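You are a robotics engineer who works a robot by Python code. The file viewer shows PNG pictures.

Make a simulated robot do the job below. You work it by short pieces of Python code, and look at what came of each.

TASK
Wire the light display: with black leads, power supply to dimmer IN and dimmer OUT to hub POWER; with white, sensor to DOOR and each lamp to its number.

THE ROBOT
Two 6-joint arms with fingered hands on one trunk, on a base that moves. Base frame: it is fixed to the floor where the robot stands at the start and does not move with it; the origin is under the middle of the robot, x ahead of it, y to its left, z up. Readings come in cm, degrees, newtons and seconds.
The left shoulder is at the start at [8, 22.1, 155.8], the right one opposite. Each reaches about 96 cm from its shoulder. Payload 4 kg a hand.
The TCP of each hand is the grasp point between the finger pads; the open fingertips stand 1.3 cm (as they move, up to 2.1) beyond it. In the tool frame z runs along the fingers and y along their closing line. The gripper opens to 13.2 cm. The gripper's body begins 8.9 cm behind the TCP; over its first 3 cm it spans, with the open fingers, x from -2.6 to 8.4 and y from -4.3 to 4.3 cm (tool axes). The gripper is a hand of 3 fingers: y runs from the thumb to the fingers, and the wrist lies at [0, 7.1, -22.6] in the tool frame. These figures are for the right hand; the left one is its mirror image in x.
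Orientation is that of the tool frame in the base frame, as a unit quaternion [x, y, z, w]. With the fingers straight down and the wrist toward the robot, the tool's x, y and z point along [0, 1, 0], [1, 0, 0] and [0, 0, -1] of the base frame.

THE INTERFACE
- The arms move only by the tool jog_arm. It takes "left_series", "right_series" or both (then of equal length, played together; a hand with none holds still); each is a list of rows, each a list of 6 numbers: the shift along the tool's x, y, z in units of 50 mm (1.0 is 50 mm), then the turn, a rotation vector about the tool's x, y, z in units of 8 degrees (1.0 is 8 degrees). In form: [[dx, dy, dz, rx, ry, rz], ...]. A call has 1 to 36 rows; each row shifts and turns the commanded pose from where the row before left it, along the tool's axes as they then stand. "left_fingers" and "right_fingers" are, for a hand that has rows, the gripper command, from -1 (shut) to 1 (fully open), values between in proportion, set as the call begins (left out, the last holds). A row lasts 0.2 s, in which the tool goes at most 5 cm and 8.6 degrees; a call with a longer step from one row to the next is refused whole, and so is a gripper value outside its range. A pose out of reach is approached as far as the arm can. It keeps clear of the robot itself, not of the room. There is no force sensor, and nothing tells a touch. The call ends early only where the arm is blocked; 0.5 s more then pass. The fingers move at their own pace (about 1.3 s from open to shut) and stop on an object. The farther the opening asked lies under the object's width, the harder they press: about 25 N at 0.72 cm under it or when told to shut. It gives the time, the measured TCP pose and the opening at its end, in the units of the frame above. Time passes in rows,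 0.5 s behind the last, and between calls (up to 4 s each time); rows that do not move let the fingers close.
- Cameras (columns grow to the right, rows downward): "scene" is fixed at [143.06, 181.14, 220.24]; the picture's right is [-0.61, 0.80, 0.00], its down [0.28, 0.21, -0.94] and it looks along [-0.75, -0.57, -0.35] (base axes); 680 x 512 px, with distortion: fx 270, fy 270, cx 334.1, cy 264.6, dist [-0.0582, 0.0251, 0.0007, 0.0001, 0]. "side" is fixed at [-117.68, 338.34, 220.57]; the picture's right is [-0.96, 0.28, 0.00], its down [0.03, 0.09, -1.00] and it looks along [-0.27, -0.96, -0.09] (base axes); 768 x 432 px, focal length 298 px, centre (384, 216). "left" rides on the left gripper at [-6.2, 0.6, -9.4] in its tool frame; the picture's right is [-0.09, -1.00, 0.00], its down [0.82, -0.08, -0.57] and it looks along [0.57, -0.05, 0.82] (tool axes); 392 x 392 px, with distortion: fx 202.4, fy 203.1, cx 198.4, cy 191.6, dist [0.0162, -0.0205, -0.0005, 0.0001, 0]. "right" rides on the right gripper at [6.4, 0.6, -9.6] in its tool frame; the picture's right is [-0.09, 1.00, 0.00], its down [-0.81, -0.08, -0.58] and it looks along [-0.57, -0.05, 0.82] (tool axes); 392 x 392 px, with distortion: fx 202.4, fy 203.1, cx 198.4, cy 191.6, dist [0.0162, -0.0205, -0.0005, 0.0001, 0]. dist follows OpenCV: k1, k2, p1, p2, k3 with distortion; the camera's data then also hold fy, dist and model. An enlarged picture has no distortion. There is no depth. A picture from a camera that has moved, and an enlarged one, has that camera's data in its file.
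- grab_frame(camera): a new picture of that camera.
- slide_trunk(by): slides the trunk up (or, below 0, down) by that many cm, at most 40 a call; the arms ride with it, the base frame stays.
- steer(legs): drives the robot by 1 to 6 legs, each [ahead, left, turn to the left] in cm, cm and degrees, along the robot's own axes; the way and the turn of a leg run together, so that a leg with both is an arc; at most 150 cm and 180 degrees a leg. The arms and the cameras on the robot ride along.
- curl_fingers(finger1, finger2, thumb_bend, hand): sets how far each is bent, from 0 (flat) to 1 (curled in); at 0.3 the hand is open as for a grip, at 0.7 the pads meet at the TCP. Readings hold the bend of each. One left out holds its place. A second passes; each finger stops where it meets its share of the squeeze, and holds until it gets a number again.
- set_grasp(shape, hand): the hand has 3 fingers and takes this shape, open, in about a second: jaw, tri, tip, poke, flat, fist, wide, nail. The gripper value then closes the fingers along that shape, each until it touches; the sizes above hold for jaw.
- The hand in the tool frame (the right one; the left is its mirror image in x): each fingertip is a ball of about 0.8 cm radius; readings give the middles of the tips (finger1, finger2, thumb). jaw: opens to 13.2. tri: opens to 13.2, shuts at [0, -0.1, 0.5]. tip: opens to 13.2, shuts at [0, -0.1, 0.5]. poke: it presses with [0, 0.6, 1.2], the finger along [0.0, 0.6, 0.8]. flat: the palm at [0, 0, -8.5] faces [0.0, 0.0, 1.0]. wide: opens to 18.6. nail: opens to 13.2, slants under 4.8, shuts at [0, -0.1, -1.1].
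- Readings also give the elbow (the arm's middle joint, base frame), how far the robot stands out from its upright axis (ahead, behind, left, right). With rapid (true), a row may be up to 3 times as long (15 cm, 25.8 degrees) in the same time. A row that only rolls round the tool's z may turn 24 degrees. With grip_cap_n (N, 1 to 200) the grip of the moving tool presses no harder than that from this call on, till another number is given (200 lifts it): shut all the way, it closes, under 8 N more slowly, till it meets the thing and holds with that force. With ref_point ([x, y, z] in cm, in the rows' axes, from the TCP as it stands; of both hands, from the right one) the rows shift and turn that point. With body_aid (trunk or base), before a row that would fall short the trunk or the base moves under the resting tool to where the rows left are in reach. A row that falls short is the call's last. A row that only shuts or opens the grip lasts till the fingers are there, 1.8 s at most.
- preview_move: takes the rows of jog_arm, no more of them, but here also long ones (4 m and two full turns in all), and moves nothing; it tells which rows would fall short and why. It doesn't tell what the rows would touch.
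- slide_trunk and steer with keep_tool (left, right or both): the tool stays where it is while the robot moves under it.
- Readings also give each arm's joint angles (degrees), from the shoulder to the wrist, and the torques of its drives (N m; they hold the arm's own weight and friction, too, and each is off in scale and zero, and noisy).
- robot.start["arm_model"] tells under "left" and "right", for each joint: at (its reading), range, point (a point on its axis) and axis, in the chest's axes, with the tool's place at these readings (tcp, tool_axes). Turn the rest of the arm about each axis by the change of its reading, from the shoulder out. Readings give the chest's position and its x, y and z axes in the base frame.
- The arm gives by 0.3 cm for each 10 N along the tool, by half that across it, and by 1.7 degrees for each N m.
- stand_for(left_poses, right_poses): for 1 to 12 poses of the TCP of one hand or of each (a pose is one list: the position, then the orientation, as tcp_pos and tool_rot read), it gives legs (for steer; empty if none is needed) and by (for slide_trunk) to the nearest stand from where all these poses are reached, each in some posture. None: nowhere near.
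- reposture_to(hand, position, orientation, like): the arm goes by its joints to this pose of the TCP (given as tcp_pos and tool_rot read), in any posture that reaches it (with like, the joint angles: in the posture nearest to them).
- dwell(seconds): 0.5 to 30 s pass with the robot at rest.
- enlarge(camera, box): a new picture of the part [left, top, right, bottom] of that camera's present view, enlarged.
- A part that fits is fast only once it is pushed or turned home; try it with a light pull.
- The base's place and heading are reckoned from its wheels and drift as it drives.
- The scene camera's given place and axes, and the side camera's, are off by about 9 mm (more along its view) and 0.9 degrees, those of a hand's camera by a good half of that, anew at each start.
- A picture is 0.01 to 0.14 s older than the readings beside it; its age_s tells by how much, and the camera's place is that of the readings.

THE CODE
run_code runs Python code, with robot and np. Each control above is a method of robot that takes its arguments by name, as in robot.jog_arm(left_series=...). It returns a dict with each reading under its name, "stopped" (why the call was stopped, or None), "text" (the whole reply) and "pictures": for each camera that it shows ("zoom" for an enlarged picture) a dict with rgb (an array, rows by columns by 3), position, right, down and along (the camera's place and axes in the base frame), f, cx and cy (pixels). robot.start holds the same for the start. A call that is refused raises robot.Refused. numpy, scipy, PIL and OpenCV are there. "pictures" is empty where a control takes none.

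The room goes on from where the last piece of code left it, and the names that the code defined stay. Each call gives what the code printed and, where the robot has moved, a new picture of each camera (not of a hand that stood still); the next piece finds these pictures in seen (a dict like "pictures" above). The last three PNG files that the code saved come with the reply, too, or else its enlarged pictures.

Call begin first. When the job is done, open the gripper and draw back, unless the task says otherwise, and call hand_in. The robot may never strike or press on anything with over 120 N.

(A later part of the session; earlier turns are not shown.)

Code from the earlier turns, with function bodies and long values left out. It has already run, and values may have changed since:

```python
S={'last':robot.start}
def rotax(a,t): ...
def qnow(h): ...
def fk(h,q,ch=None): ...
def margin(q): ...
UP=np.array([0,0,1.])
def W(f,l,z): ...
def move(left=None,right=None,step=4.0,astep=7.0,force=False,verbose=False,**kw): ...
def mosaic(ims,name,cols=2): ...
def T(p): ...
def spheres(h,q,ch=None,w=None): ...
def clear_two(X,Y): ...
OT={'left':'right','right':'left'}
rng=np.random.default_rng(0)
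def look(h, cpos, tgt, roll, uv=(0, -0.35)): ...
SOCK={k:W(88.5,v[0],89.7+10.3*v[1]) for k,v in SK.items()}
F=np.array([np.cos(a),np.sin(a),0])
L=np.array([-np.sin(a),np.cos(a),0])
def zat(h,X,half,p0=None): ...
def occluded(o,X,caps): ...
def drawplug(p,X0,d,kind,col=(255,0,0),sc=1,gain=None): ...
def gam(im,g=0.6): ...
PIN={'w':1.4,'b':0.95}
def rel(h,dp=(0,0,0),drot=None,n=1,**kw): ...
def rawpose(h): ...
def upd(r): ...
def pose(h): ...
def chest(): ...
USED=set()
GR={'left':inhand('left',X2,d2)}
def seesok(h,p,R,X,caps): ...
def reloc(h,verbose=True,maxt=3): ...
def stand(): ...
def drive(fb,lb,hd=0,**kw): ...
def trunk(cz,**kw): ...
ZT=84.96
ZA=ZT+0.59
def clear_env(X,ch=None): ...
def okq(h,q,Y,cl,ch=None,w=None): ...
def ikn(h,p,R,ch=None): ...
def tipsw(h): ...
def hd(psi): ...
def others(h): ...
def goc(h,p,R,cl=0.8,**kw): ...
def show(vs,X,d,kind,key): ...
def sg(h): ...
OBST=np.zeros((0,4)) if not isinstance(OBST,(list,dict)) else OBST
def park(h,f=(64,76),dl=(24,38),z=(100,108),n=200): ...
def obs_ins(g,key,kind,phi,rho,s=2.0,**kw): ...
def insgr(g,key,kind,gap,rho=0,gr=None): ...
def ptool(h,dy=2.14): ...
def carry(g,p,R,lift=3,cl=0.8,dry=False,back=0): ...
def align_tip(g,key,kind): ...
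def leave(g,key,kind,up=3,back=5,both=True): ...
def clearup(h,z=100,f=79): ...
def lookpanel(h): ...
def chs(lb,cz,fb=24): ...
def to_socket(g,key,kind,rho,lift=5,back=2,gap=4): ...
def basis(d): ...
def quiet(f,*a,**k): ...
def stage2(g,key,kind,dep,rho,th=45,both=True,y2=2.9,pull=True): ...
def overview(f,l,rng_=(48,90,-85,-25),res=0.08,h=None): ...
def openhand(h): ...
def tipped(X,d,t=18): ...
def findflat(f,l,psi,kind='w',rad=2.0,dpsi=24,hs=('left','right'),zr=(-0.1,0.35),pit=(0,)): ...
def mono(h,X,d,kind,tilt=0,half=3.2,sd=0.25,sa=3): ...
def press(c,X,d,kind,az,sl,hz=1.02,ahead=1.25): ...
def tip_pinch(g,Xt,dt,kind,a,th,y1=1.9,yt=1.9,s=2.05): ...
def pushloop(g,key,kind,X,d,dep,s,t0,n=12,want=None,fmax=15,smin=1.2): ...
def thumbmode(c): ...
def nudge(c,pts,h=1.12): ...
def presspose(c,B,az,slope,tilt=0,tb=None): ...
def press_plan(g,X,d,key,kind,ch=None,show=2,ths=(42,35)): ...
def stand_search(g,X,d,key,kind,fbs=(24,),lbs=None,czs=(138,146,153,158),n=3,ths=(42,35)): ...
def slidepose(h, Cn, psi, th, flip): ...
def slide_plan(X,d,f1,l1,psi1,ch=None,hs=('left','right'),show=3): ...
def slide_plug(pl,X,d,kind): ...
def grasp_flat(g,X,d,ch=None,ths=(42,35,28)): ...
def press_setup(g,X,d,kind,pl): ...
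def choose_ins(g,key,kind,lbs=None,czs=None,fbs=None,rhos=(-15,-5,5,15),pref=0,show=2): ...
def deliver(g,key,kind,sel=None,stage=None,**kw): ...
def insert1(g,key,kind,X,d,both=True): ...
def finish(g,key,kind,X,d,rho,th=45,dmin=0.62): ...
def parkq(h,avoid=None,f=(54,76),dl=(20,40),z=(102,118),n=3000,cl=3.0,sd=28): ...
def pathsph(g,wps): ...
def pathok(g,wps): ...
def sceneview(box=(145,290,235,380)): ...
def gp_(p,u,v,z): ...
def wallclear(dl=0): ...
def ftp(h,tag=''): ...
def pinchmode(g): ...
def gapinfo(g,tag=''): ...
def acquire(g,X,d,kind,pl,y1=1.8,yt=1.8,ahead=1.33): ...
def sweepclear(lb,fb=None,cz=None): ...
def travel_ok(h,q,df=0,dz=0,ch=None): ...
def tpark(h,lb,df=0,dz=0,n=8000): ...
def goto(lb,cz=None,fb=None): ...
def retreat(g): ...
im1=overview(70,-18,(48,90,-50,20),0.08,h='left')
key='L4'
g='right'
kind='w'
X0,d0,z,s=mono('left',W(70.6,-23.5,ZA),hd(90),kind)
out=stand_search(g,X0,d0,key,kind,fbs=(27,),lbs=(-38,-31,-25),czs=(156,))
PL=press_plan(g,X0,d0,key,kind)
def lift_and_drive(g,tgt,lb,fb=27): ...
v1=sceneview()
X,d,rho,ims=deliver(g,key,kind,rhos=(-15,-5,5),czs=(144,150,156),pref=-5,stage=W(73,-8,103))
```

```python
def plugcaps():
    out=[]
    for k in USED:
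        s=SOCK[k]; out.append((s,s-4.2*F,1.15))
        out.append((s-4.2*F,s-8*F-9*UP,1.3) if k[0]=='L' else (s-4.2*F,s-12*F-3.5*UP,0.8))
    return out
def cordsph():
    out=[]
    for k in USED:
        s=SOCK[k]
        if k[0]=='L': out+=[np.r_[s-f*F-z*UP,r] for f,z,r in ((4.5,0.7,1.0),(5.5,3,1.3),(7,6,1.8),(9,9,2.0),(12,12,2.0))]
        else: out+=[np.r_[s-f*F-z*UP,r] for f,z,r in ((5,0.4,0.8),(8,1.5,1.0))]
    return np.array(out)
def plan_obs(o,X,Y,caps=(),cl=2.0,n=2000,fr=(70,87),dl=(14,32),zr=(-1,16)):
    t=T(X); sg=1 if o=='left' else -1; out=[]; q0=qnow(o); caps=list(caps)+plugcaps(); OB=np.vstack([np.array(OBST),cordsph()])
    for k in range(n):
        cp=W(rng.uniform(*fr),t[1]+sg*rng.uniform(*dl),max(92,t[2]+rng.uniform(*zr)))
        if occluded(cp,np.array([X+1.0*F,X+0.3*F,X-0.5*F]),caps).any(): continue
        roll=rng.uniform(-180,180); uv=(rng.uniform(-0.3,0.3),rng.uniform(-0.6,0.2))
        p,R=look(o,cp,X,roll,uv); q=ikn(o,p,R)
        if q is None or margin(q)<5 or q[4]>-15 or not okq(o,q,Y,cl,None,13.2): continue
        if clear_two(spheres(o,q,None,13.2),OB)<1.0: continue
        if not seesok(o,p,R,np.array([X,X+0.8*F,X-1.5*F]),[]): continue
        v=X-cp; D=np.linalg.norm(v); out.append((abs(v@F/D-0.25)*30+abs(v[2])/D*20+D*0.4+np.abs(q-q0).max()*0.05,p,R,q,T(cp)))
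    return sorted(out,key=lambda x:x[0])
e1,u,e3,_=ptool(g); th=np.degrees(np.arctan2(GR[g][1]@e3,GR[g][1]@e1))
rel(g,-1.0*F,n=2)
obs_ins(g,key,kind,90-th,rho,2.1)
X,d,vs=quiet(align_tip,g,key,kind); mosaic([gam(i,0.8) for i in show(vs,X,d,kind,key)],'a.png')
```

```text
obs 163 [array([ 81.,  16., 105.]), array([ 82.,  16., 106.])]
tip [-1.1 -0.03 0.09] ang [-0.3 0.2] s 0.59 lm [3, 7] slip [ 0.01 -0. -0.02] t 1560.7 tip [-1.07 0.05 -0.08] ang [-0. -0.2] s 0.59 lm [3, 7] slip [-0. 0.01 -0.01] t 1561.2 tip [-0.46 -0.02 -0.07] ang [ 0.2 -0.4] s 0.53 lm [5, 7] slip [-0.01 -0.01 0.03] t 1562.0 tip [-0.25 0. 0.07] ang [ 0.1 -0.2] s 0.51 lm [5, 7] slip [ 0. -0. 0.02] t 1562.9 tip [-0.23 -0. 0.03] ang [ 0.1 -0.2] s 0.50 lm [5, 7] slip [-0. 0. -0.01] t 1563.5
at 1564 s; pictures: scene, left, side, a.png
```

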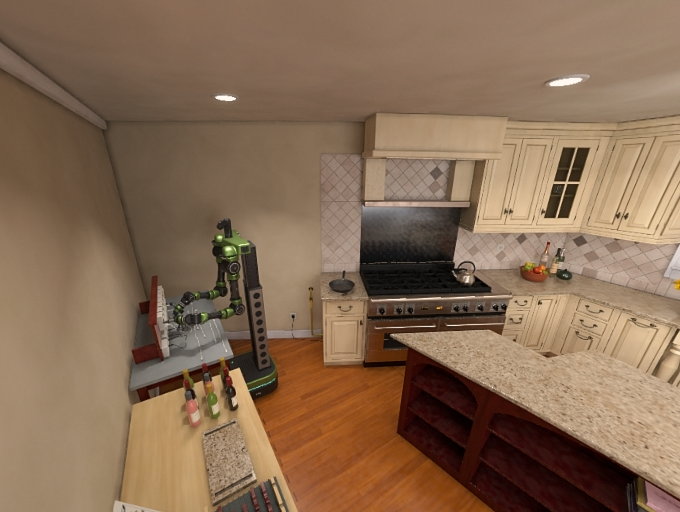

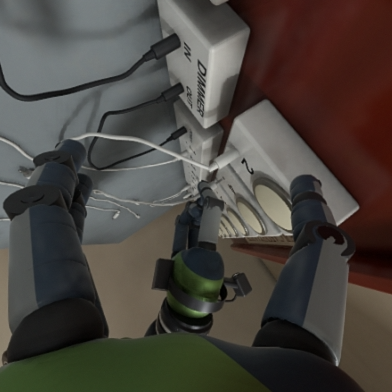

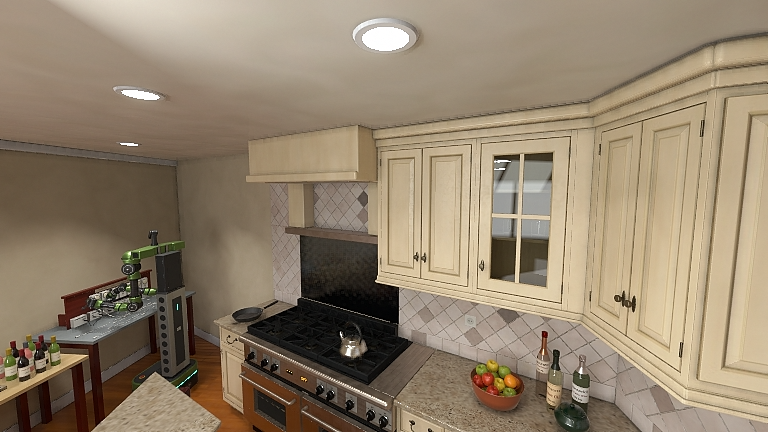

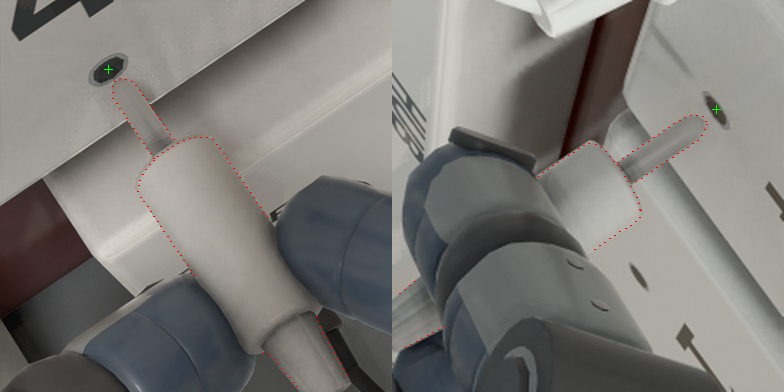

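```python
mosaic([gam(i,0.8) for i in quiet(finish,g,key,kind,X,d,rho)],'a.png')
```

```text
0.39(-3.4,-0.9) F -2 s 2.06 0.39(3.3,-0.0) F 3 s 2.00 0.52(3.8,0.1) F 4 s 1.94 0.78(2.7,-0.7) F 4 s 1.91 0.86(2.1,1.5) F 8 s 1.88 0.87(0.4,0.0) 0.90(1.0,0.8) 0.91(1.0,0.1) F [-2.1 -0. 1.2] 0.93(1.3,1.1) F [ 7.5 0.7 -0.3] 1.24(0.5,1.1) F [ 9.8 1.3 -1.1] 1.42(0.2,-0.2) F [12.5 0.2 -1. ] pull 1.40(1.4,0.7) F [-4.4 -0.4 0. ] 1.42(-0.6,1.1) F [ 8.1 0.7 -1.5] 1.40(2.3,0.4) F [ 7.2 -1.5 -1.9] 1.39(-5.4,0.3) F [12.7 5.8 -2.2] 1.42(-0.8,3.9) F [-1.2 1.8 -5.6] 1.38(-0.1,1.9) 1.38(-0.7,1.7) DONE ['H2', 'HD', 'HP', 'IN', 'L2', 'L4', 'OUT', 'PS', 'SE']
at 1588 s; pictures: scene, right, side, a.png
```

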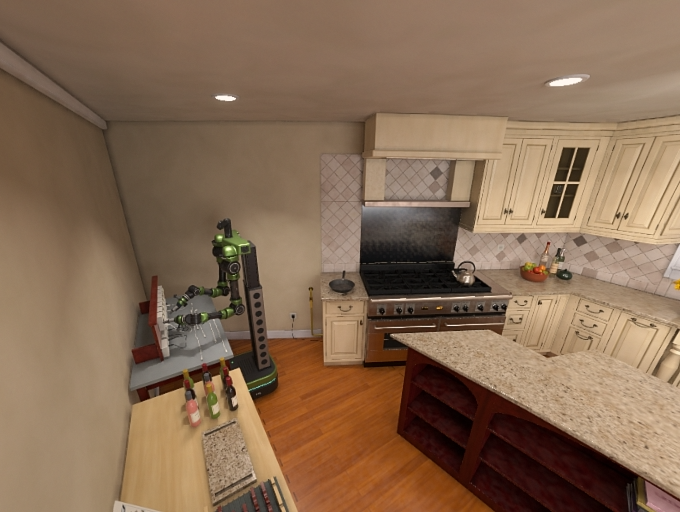

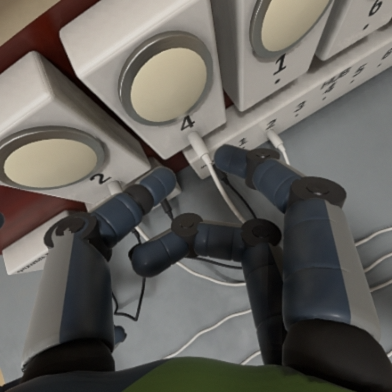

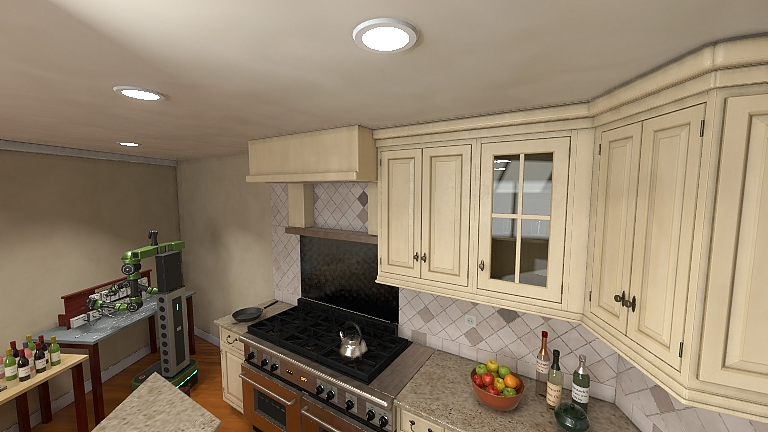

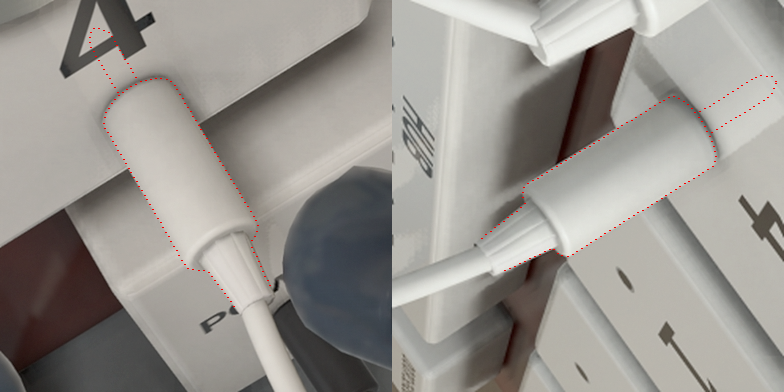

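```python
def reseat(g,key,kind,rho,th=45):
    X,d,dep,vs=stage2(g,key,kind,PIN[kind]-0.02,rho,th=th,y2=None,pull=False); return leave(g,key,kind)
mosaic([gam(i,0.8) for i in quiet(reseat,g,key,kind,rho)],'a.png')
```

```text
1.38(-0.5,1.7) 1.37(-0.1,1.4) 1.39(1.1,0.9) F [-2.5 -0.6 0.6] 1.45(0.2,1.4) F [ 6.5 -0.9 0.4] 1.38(0.4,0.8) F [11.4 0.4 -0.9] 1.39(-0.4,0.2) F [6.8 0.1 1.1] 1.41(0.0,0.3) 1.43(-0.5,0.1) DONE ['H2', 'HD', 'HP', 'IN', 'L2', 'L4', 'OUT', 'PS', 'SE']
at 1598 s; pictures: scene, right, side, a.png
```

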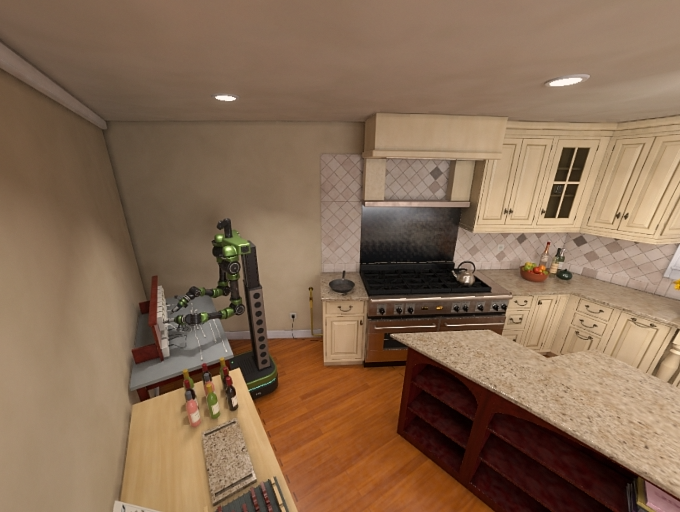

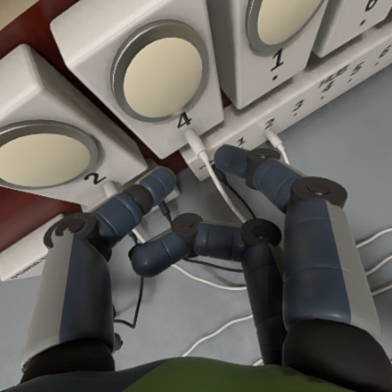

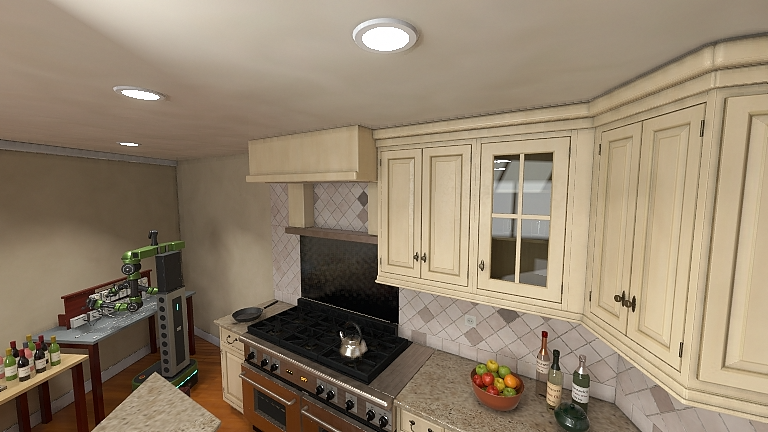

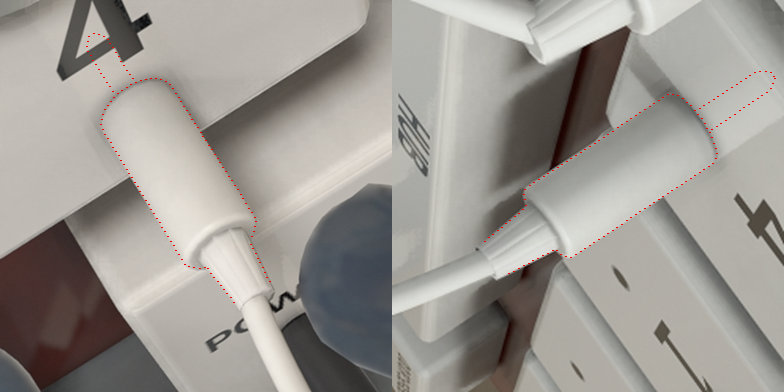

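```python
retreat(g); goto(-40,156,27)
im2=overview(70,-45,(48,90,-82,-12),0.08,h='right')
mosaic([im2],'a.png')
```

```text
stand (array([ 27.11, -39.77, 156.14]), np.float64(-0.959589861270164))
at 1609 s; pictures: scene, right, left, side, a.png
```

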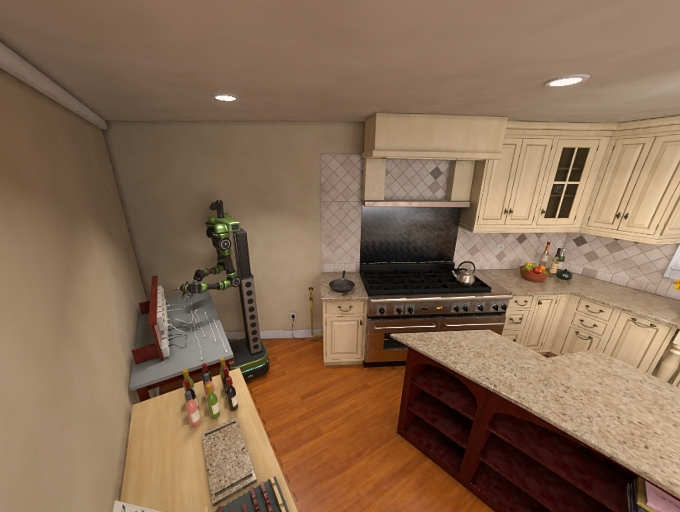

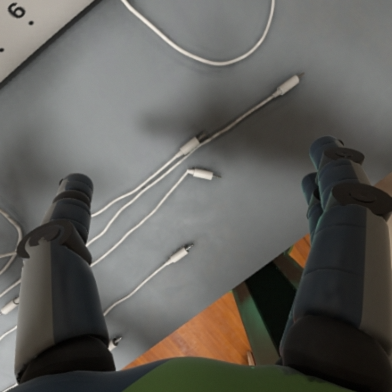

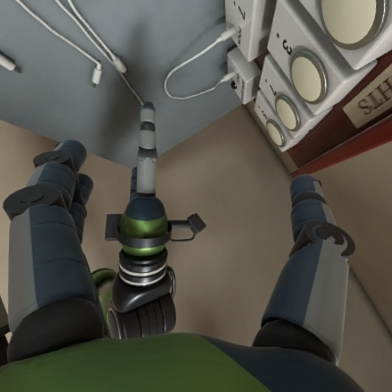

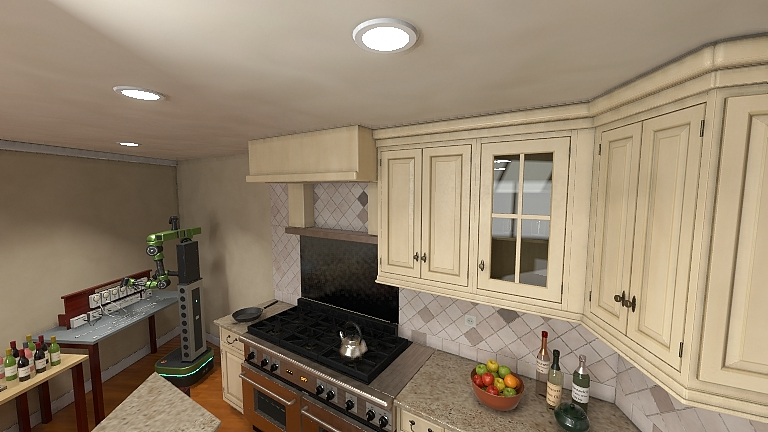

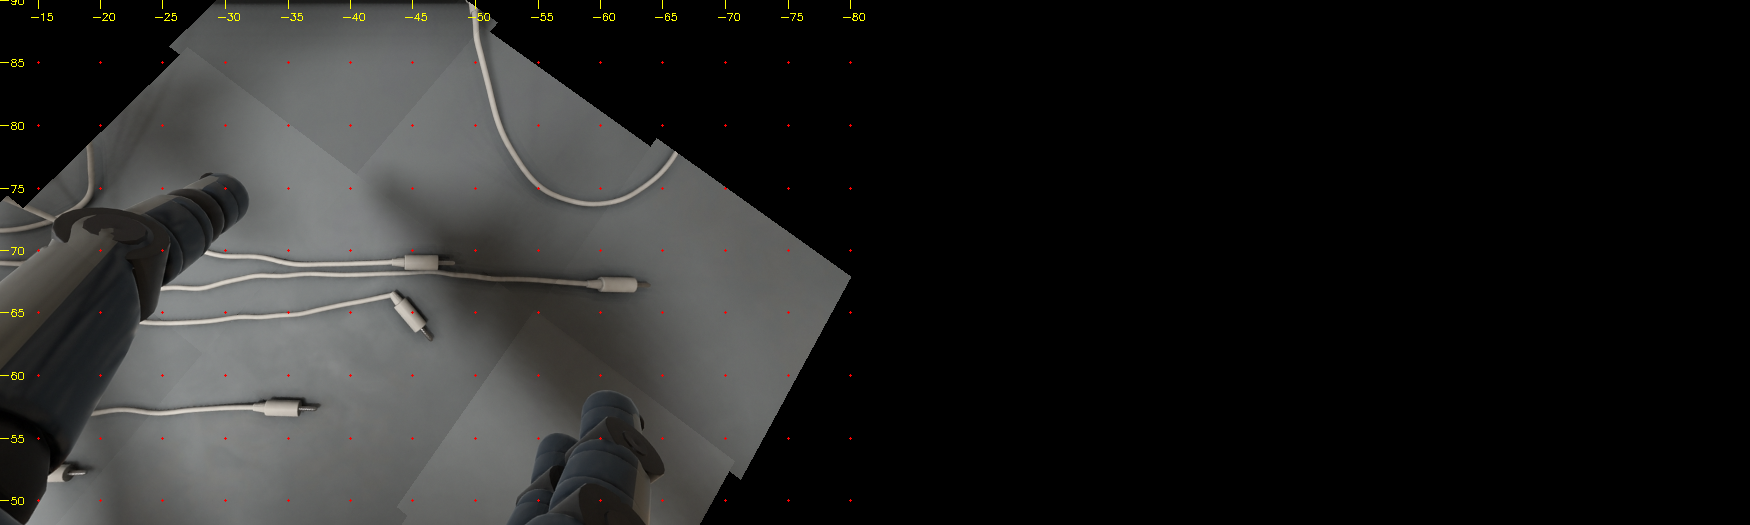

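```python
key='H4'; g='left'; c='right'; kind='w'
X0,d0,z,s=mono('right',W(69.0,-47,ZA),hd(-90),kind)
PL=press_plan(g,X0,d0,key,kind)
X,d,ims=acquire(g,X0,d0,kind,PL[0],y1=1.8,yt=1.7)
mosaic(ims,'a.png')
```

```text
right mono [ 68.94 -46.96  85.55] [-90.94   0.  ] 0.81
left th 42 [-19.   9.  63.  48. -96.  35.] | press az 44 slope 52 [  9.   0.  71.  49. -92.  14.] two 2.9 env 2.1 arm 11.8 cross 36
left th 42 [-19.   9.  63.  48. -96.  35.] | press az 44 slope 40 [ 14.   0.  65.  57. -91.  -1.] two 2.9 env 1.4 arm 13.9 cross 39
left mono [ 68.92 -47.    85.55] [-91.02   0.  ] 0.8
right mono [ 68.94 -46.9   85.55] [-90.99   0.  ] 0.72
right mono [ 68.94 -46.97  85.55] [-90.61   0.  ] 0.71
press F [ 1.5  1.9 -3.6] ball h 1.33
left mono [ 68.83 -47.11  85.51] [-90.9 -18. ] 0.78
tilt -14 s 0.75
left mono [ 68.79 -47.19  85.51] [-90.16 -18.  ] 0.72
ball h [1.21 1.3 ]
gap 2.41
shut y1 1.40 yt -0.74 gap 2.41
lifted y1 1.40 yt -0.74 gap 2.41
again y1 1.08 yt -1.13 gap 2.50
held [-1.95 -0.88  1.78] [-0.61 -0.44  0.66] 0.66 [np.float64(0.66), np.float64(0.66), np.float64(0.66), np.float64(0.66), np.float64(0.66)] [-5.43 -2.92  3.48 -2.12  1.1  -0.34 -2.   -1.36  0.08]
s [5.43 2.12 2.  ] r [4.54 1.15 1.37] out -0.15 theta 42 skew -3 gap 2.50
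end y1 1.24 yt -0.82 gap 2.44
at 1641 s; pictures: scene, right, left, side, a.png
```

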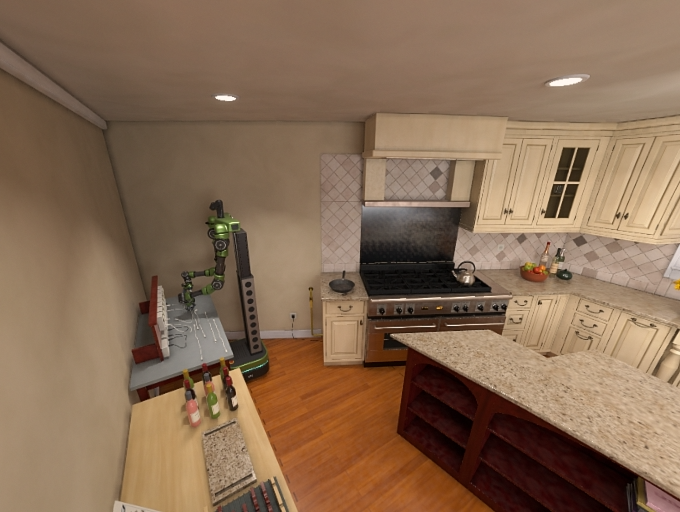

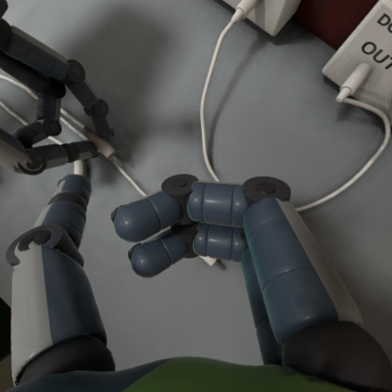

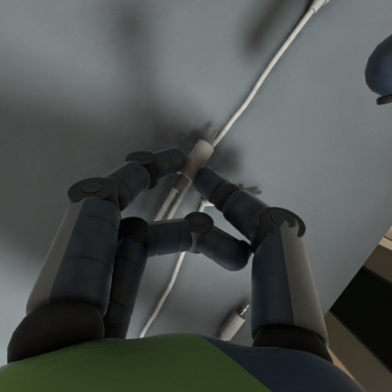

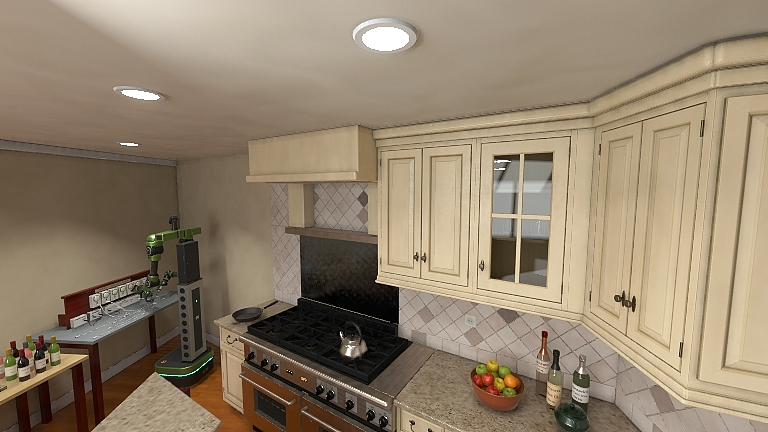

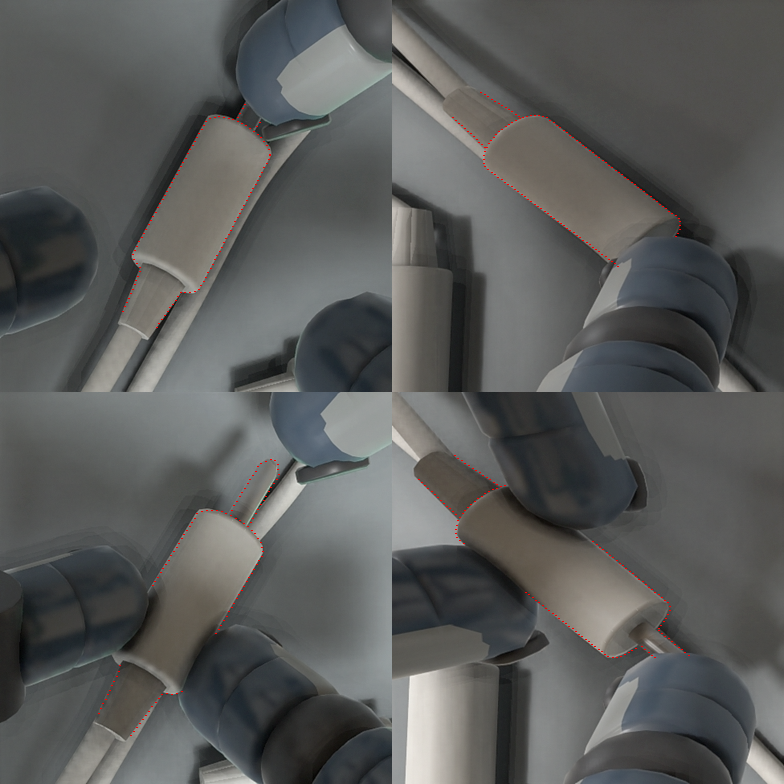

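```python
rel(g,3*UP+1.5*F,n=3); gapinfo(g); v1=robot.grab_frame(camera=c)['pictures'][c]['rgb']
X,d,rho,ims=deliver(g,key,kind,rhos=(-15,-5,5),pref=-5,stage=W(75,-43,95)); gapinfo(g)
mosaic(ims+[v1],'a.png')
```

```text
y1 1.24 yt -0.82 gap 2.44
ins fb 27 lb -40 cz 138 rho -5 [-17.  -5. 108.  16. -40. 117.] plugs 4.8 env 3.7
ins fb 27 lb -40 cz 138 rho -15 [-21.  -4. 107.   4. -43. 121.] plugs 5.0 env 3.6
clearup goal not clear [  14.12   -1.86  122.84   63.93 -125.21   54.46] env 6.0 two 6.7
STOPPED: the arm was blocked; the commanded pose is now the measured one
obs 138 [array([ 82., -56.,  92.]), array([ 78., -58.,  94.])]
held [-1.83 -0.72  1.85] [-0.59 -0.49  0.64] 0.62 [np.float64(0.62), np.float64(0.62), np.float64(0.61)] [-5.06 -3.09  3.94 -2.13  1.1  -0.17 -1.99 -1.28  0.19]
s [5.06 2.13 1.99] r [5.   1.11 1.29] out -0.00 theta 41 skew -3 gap 2.41
tip [-2.55 0.08 -0.2 ] ang [-3.2 1. ] s 0.61 lm [5, 5] slip [ 0. -0.01 -0.01] t 1660.1 tip [-1.09 0.03 -0.08] ang [ 0.6 -0.1] s 0.64 lm [5, 6] slip [0.01 0.01 0.03] t 1661.0 tip [-0.38 0.01 0.09] ang [-0.3 0.1] s 0.62 lm [5, 5] slip [-0.01 -0. -0.04] t 1661.7 tip [-0.28 -0. -0.11] ang [-0.6 -0.5] s 0.65 lm [5, 7] slip [-0.01 -0.01 0.02] t 1662.2 tip [-0.09 -0.07 0.03] ang [-0.6 -0.1] s 0.64 lm [5, 6] slip [ 0.01 -0. 0.02] t 1662.8 tip [-0.12 -0.03 0.04] ang [-0.6 -0.4] s 0.65 lm [5, 6] slip [-0. -0. 0.01] t 1663.2
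 y1 1.24 yt -0.79 gap 2.41
at 1663 s; pictures: scene, right, left, side, a.png
```

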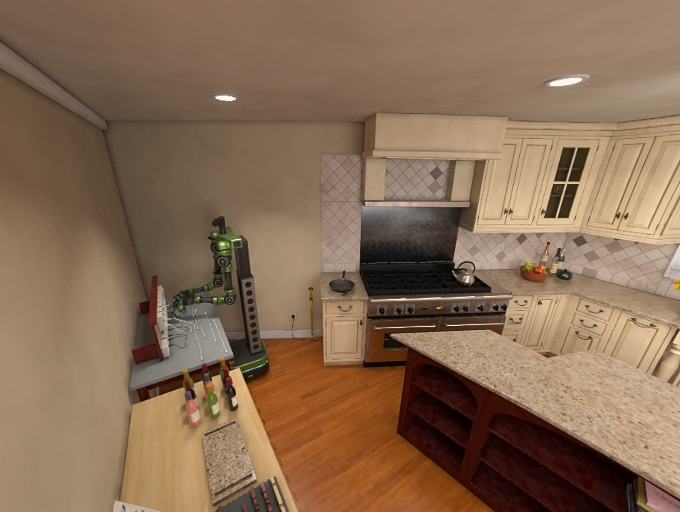

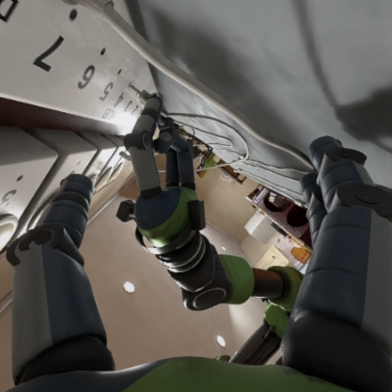

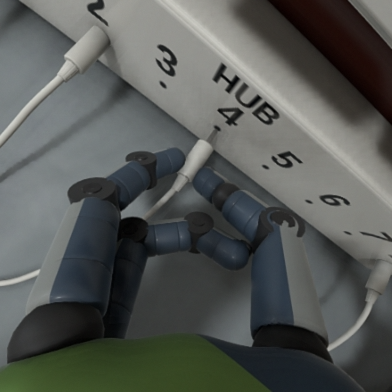

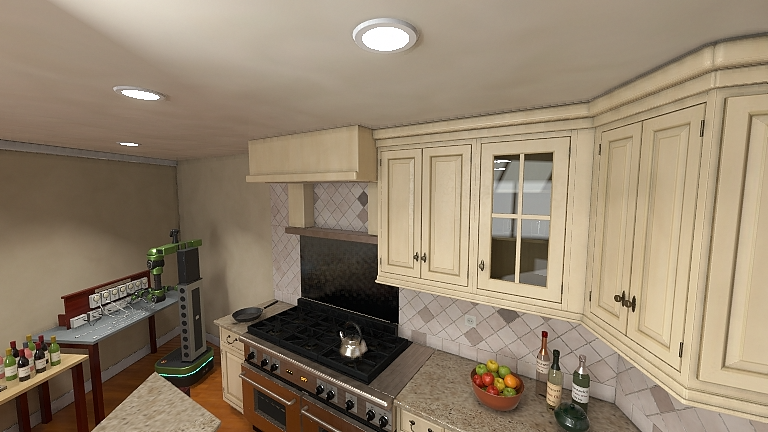

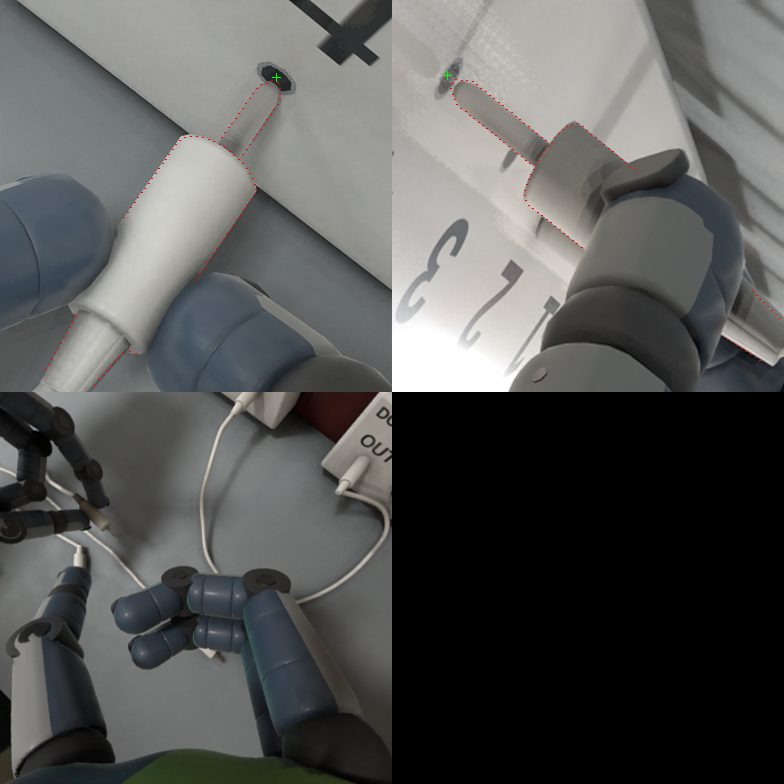

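```python
print(stand(), T(pose('right')[0]), T(pose('left')[0]))
print(S['last']['text'][:1500])
mosaic([sceneview(),sceneview((150,280,210,340))],'a.png')
```

```text
(array([ 27.11, -40.27, 141.22]), np.float64(-1.010843035060006)) [ 79.54 -44.58  92.6 ] [ 85.12 -31.72  89.69]
time: 1663.2
left_tcp_pos: [67.99, -60.81, 89.85]
left_tool_rot: [-0.105, 0.927, -0.074, 0.352]
left_width: 0.98
left_shape: fingers
left_bend: [0.66, 1.0, 0.71]
left_fingertips: [[-1.21, 1.24, 0.61], [1.19, -2.21, -4.42], [0.07, -0.79, 0.42]]
left_joint angles: [-19.0, -6.7, 0.0, 105.5, 10.4, -35.0, 123.7]
left_joint torques: [1.03, 8.2, -0.94, 9.3, 0.17, 0.97, 0.07]
left_elbow: [26.25, -29.62, 103.49]
right_tcp_pos: [58.23, -70.76, 92.68]
right_tool_rot: [0.655, -0.494, -0.078, -0.566]
right_width: 12.95
right_shape: jaw
right_bend: [0.3, 0.31, 0.31]
right_fingertips: [[1.2, 7.37, 0.49], [-1.22, 7.28, 0.53], [-0.04, -7.41, 0.4]]
right_joint angles: [5.4, -0.1, 0.0, 83.2, 104.0, -63.2, 119.4]
right_joint torques: [1.59, 7.99, 0.06, 5.76, 0.95, -0.15, 0.05]
right_elbow: [12.87, -72.62, 103.66]
left joints allow a turn about the tool's z of: [320.0, -10.0]
trunk travel left (down, up): [-66.5, 17.5]
robot x, y, heading: [10.24, -47.46, -22.3]
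stands out: [60.3, 29.0, 31.2, 31.8]
chest position: [10.9, -47.58, 141.22]
chest axes: [[0.9242, -0.3818, -0.0017], [0.3818, 0.9242, 0.0002], [0.0015, -0.0009, 1.0]]
at 1663 s; pictures: a.png
```

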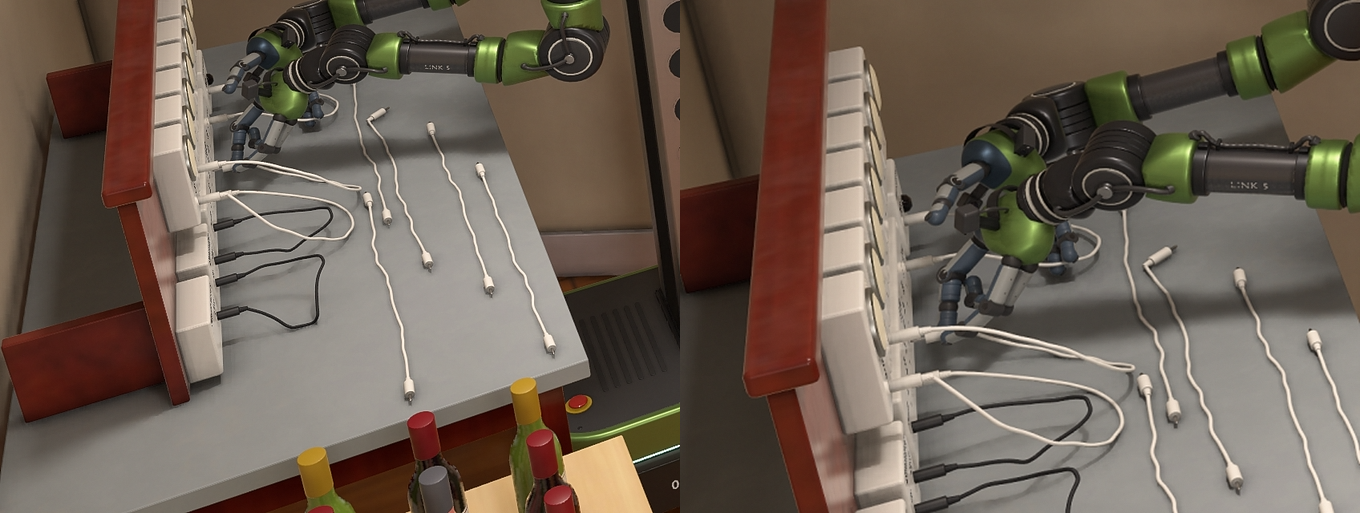

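```python
def keepable(h,cz):
    cur=T(chest()[0]); q=qnow(h); P,R=pose(h)
    for z in np.linspace(cur[2],cz,5)[1:]:
        ch=chs(cur[1],z,cur[0]); q2=ikn(h,P,R,ch)
        if q2 is None or margin(q2)<3 or q2[4]>-10 or q2[2]<8 or np.abs(q2-q).max()>45 or clear_env(spheres(h,q2,ch),ch)<min(1.5,clear_env(spheres(h,qnow(h)))-0.3): return False
        q=q2
    return True
def ridable(h,cz):
    cur=T(chest()[0]); ch=chs(cur[1],cz,cur[0]); Xs=spheres(h,qnow(h),ch)
    return clear_env(Xs,ch)>3 and (cz>cur[2] or travel_ok(h,qnow(h),0,cur[2]-cz)) and sweepclear(cur[1],cur[0],cz)[h]>2
def trunk(cz,keep_tool=None):
    dz=cz-chest()[0][2]
    if abs(dz)<=0.5: return
    keep={'both':('left','right'),None:()}.get(keep_tool,(keep_tool,))
    for h in ('left','right'):
        if h in keep and not keepable(h,cz): raise RuntimeError('trunk: cannot keep '+h)
        if h not in keep and not ridable(h,cz): raise RuntimeError('trunk: %s not clear'%h)
    if len(keep)==1:
        h=keep[0]; o=OT[h]; cur=T(chest()[0])
        for z in np.linspace(cur[2],cz,5):
            ch=chs(cur[1],z,cur[0])
            if clear_two(spheres(h,ikn(h,*pose(h),ch),ch),spheres(o,qnow(o),ch))<1.5: raise RuntimeError('trunk: arms meet')
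    kw={'keep_tool':keep_tool} if keep_tool else {}
    return upd(robot.slide_trunk(by=float(dz),**kw))
def kpark(h,cz,n=8000):
    Y=others(h); q0=qnow(h); out=[]; cur=T(chest()[0]); ch1=chs(cur[1],cz,cur[0]); o=OT[h]; qo=ikn(o,*pose(o),ch1)
    if qo is not None: Y=np.vstack([Y,spheres(o,qo,ch1)])
    for k in range(n):
        q=q0+rng.normal(0,rng.choice([8,16,30]),6)
        if margin(q)<8 or q[4]>-20 or q[2]<15: continue
        p,R=fk(h,q)[:2]; t=T(p); dl=sg(h)*(t[1]-cur[1])
        if not (58<t[0]<78 and 8<dl<34 and 99<t[2]<116): continue
        if not (travel_ok(h,q) and okq(h,q,Y,3,None,13.2)): continue
        q1=ikn(h,p,R,ch1)
        if q1 is None or margin(q1)<8 or q1[4]>-20 or np.abs(q1-q).max()>50 or not okq(h,q1,Y,3,ch1,13.2): continue
        out.append((np.abs(q-q0).max(),p,R))
        if len(out)>40: break
    for _,p,R in sorted(out,key=lambda x:x[0])[:6]:
        try: return goc(h,p,R,1.0)
        except RuntimeError as e: print(e)
    raise RuntimeError('no kpark')
def settrunk(cz,hold=None):
    if abs(cz-chest()[0][2])<=1: return
    for h in ('left','right'):
        if not keepable(h,cz):
            if h==hold: raise RuntimeError('holder not keepable')
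            kpark(h,cz)
    trunk(cz,keep_tool='both')
def deliver(g,key,kind,sel=None,stage=None,**kw):
    o=OT[g]; CI=sel or choose_ins(g,key,kind,**kw)
    if not CI: raise RuntimeError('no insertion posture')
    _,fb,lb,cz,rho=CI[0][:5]; cur=T(chest()[0]); P,R=pose(g)
    if S['last'][o+'_shape']!='jaw' or S['last'][o+'_width']<12:
        if T(pose(o)[0])[2]<98: clearup(o,99,75)
        openhand(o)
    if abs(cz-cur[2])>1 or abs(lb-cur[1])>1 or abs(fb-cur[0])>1:
        _,Ri=insgr(g,key,kind,0,0); t=T(P); ok=False
        for pit,yaw,f in ((28,15,72),(28,35,72),(20,0,75),(35,50,70),(40,0,68)):
            Rm=rotax(UP,np.radians(-sg(g)*yaw))@rotax(L,np.radians(pit))@Ri; pm=W(f,t[1],ZT+10) if stage is None else stage
            qs=[ikn(g,pm,Rm,chs(cur[1],z,cur[0])) for z in (cur[2],cz)]
            if any(q is None or margin(q)<4 or q[4]>-16 for q in qs) or np.abs(qs[0]-qs[1]).max()>70: continue
            try: carry(g,pm,Rm,lift=1.5,dry=True)
            except RuntimeError as e:
                try: park(o); carry(g,pm,Rm,lift=1.5,dry=True)
                except RuntimeError as e: print(e); continue
            carry(g,pm,Rm,lift=1.5); ok=True; break
        if not ok: raise RuntimeError('no staging pose')
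        settrunk(cz,g)
        if abs(lb-cur[1])>1 or abs(fb-cur[0])>1:
            if not travel_ok(o,qnow(o)) or sweepclear(lb,fb)[o]<2.5: tpark(o,lb)
            if min(sweepclear(lb,fb).values())<2: raise RuntimeError('sweep')
            drive(fb,lb,0); reloc(g,verbose=False) or reloc(o,verbose=False)
    X,d,ims=to_socket(g,key,kind,rho,lift=2,back=2); X,d,vs=quiet(align_tip,g,key,kind); return X,d,rho,[gam(i,0.8) for i in show(vs,X,d,kind,key)]
def goto(lb,cz=None,fb=None):
    cur=T(chest()[0]); fb=cur[0] if fb is None else fb; cz=cz or cur[2]; df=max(0,fb-cur[0])
    if cz>cur[2]+1:
        try: trunk(cz)
        except RuntimeError as e: print(e); settrunk(cz)
    if abs(lb-cur[1])<1 and abs(fb-cur[0])<1: settrunk(cz); return
    for h in ('left','right'):
        if not travel_ok(h,qnow(h),df) or sweepclear(lb,fb)[h]<2.5 or abs(T(pose(h)[0])[1]-cur[1])>38: tpark(h,lb,df)
    drive(fb,lb,0); settrunk(cz)
    for h in ('right','left'):
        if reloc(h,verbose=False): return
    for h in ('right','left'):
        try: lookpanel(h)
        except RuntimeError as e: print(e); continue
        if reloc(h,verbose=False): return
    print('no reloc')
def upd(r):
    S['last']=r; S['pose']={h:rawpose(h) for h in ('left','right')}; S['shot']={}
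    if r.get('stopped'): print('STOPPED:',r['stopped']); raise SystemError('stopped: '+str(r['stopped']))
    return r
X,d,vs=quiet(align_tip,g,key,kind)
mosaic([gam(i,0.8) for i in quiet(finish,g,key,kind,X,d,rho)],'a.png')
```

```text
tip [-0.12 -0.03 0.03] ang [-0.6 -0.4] s 0.65 lm [5, 6] slip [ 0. 0. -0.] t 1663.2 tip [-1.16 0.05 -0.02] ang [0.4 0. ] s 0.64 lm [5, 6] slip [-0. 0.01 -0.01] t 1663.8 tip [-0.43 -0.02 -0. ] ang [-0.4 0.5] s 0.63 lm [5, 5] slip [ 0.02 0. -0. ] t 1664.7 tip [-0.33 0.01 -0.02] ang [-0.5 -0.1] s 0.64 lm [5, 6] slip [-0.02 -0.01 -0. ] t 1665.3
0.23(-0.9,0.1) F 1 s 2.08 0.34(-1.2,-0.7) F 3 s 2.10 0.68(-1.6,-0.7) F 3 s 2.06 0.79(-1.3,0.4) F 7 s 1.95 0.88(0.1,-0.3) F 3 s 1.55 0.87(1.5,0.7) 0.88(1.6,1.2) 0.89(-1.3,0.6) F [ 2.9 -0. -0.8] 0.89(-0.1,-0.9) F [ 9.4 -0.6 -1.2] 1.15(0.9,0.8) F [11.7 -0.4 -1.9] 1.20(-2.6,0.8) F [11.6 0.5 -2.5] 1.20(-1.2,-1.0) F [ 5.2 -0.4 -0.3] 1.20(-0.5,-1.1) NOT HOME
at 1679 s; pictures: scene, left, side, a.png
```

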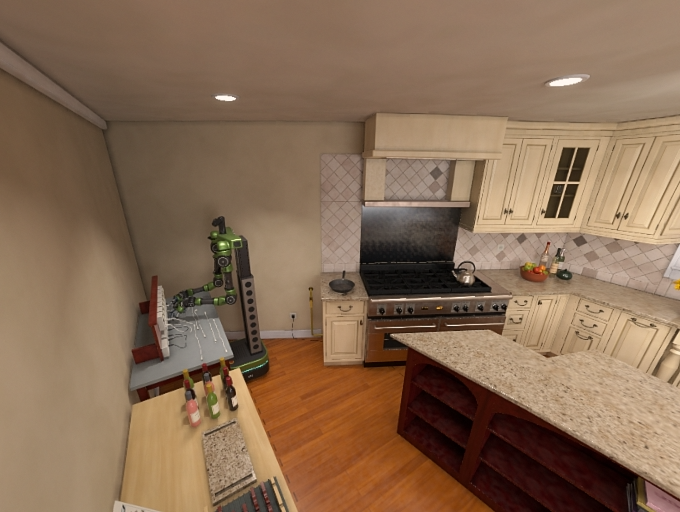

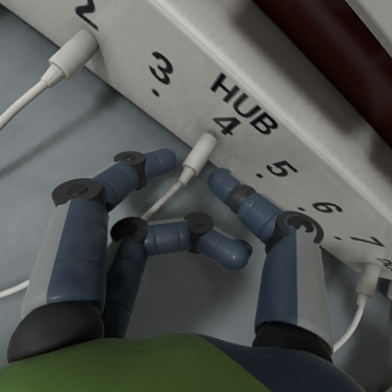

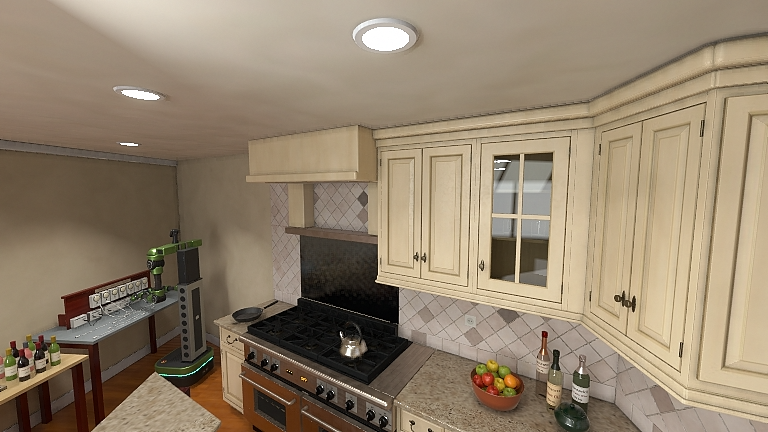

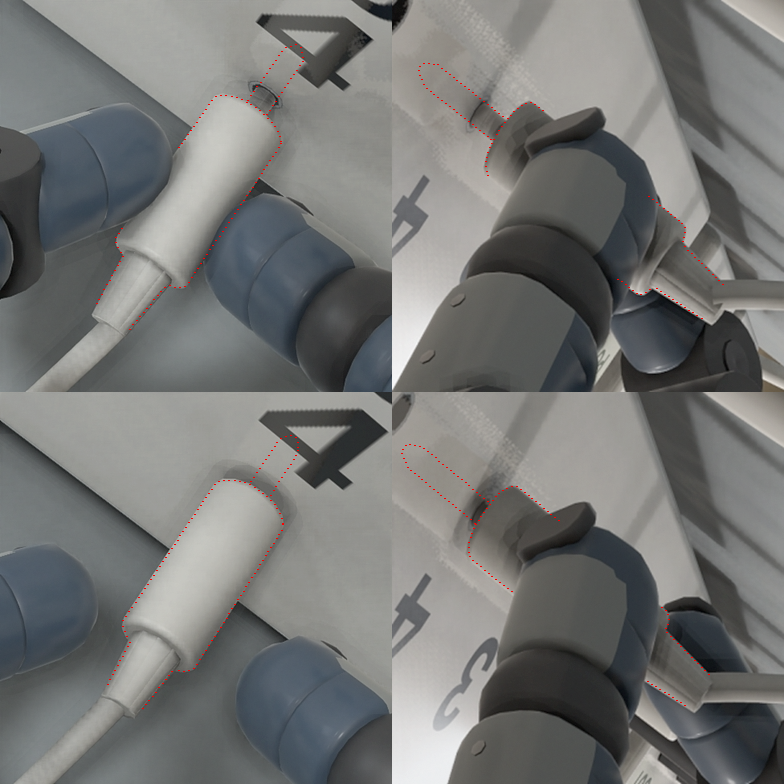

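```python
def home(g,key,kind,dep,rho,th=45,n=3):
    for k in range(n):
        X,d,dep,vs=stage2(g,key,kind,dep,rho,th=th,y2=None)
        if dep>PIN[kind]-0.05: return leave(g,key,kind)
        print('NOT HOME')
    return [drawplug(z,X,d,kind) for z in vs]
mosaic([gam(i,0.8) for i in quiet(home,g,key,kind,1.2,rho)],'a.png')
```

```text
1.19(-0.5,-0.9) 1.20(-0.4,-0.8) 1.20(-1.3,0.2) F [ 2.8 -0.7 -0.7] 1.24(-1.2,0.3) F [11.3 -0.7 -1.6] 1.40(-0.7,1.0) F [15.9 -1.2 -2.5] pull 1.40(2.1,0.7) F [-3.7 -1.9 -0.1] 1.40(1.7,-0.5) F [ 9.7 -1.3 -2.5] 1.40(0.9,-0.3) F [ 3.3 -1.1 0.2] 1.40(1.3,1.1) 1.38(1.1,0.3) DONE ['H2', 'H4', 'HD', 'HP', 'IN', 'L2', 'L4', 'OUT', 'PS', 'SE']
at 1691 s; pictures: scene, left, side, a.png
```

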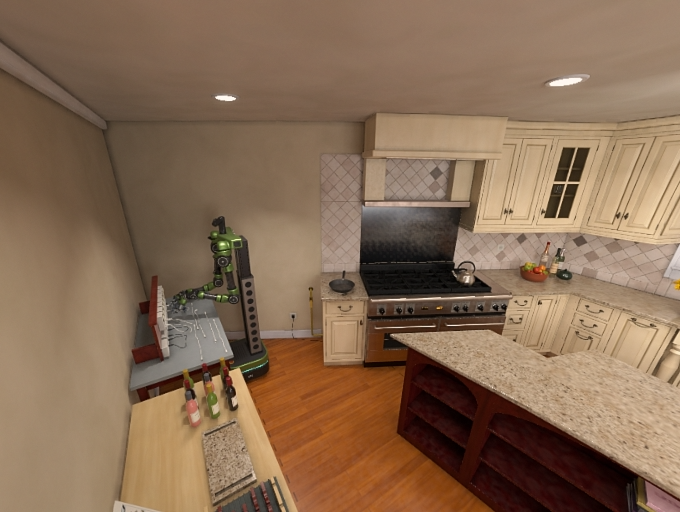

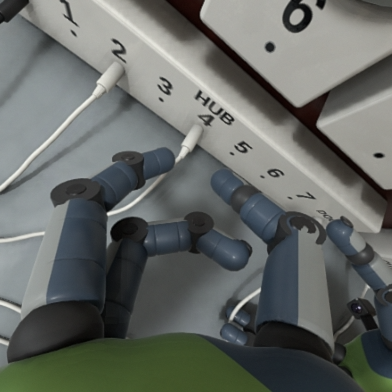

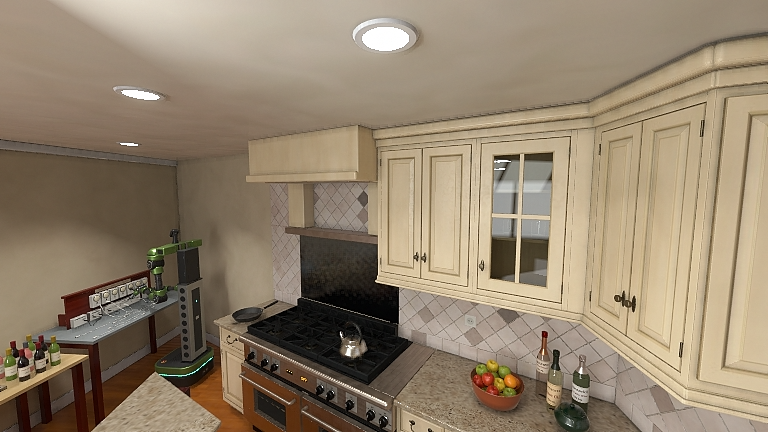

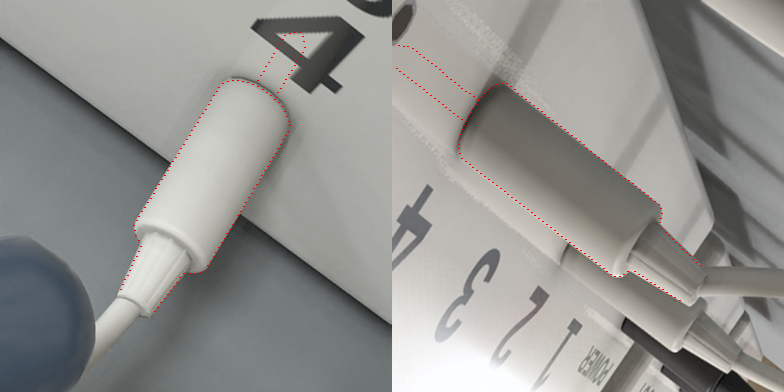

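```python
print(T(tipsw('right')), T(pose('right')[0]))
zl=zat('left',tipsw('right')[0],9); zr=robot.grab_frame(camera='right')['pictures']['right']['rgb']
mosaic([gam(zl['rgb'],0.7),gam(zr,0.7)],'a.png')
```

```text
[[ 73.41 -44.76  88.42]
 [ 74.95 -45.63  86.78]
 [ 84.96 -43.11  97.43]] [ 79.5  -44.59  92.63]
at 1691 s; pictures: a.png
```

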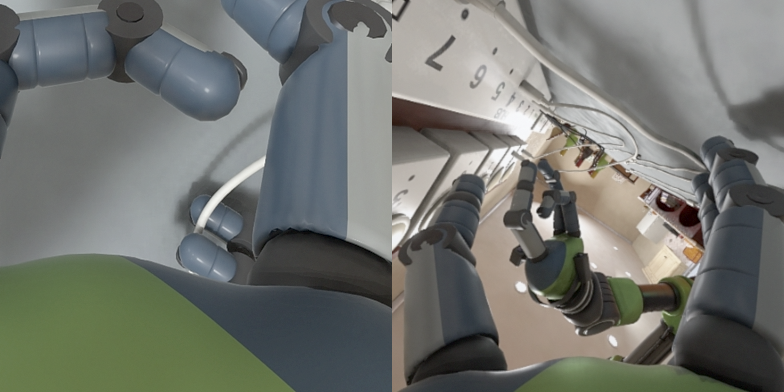

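```python
clearup('left',100,74)
P,R=pose('right'); print(T(R[:,2]))
wps=[(P-4*R[:,2],R),(P-6*R[:,2]+2*UP,R)]; print(pathok('right',wps))
move(right=wps,step=1.0)
zl=zat('left',tipsw('right')[0],9); zr=robot.grab_frame(camera='right')['pictures']['right']['rgb']
mosaic([gam(zl['rgb'],0.7),gam(zr,0.7)],'a.png')
```

```text
[ 0.13  0.93 -0.35]
2.2775506679836184
at 1694 s; pictures: scene, right, left, side, a.png
```

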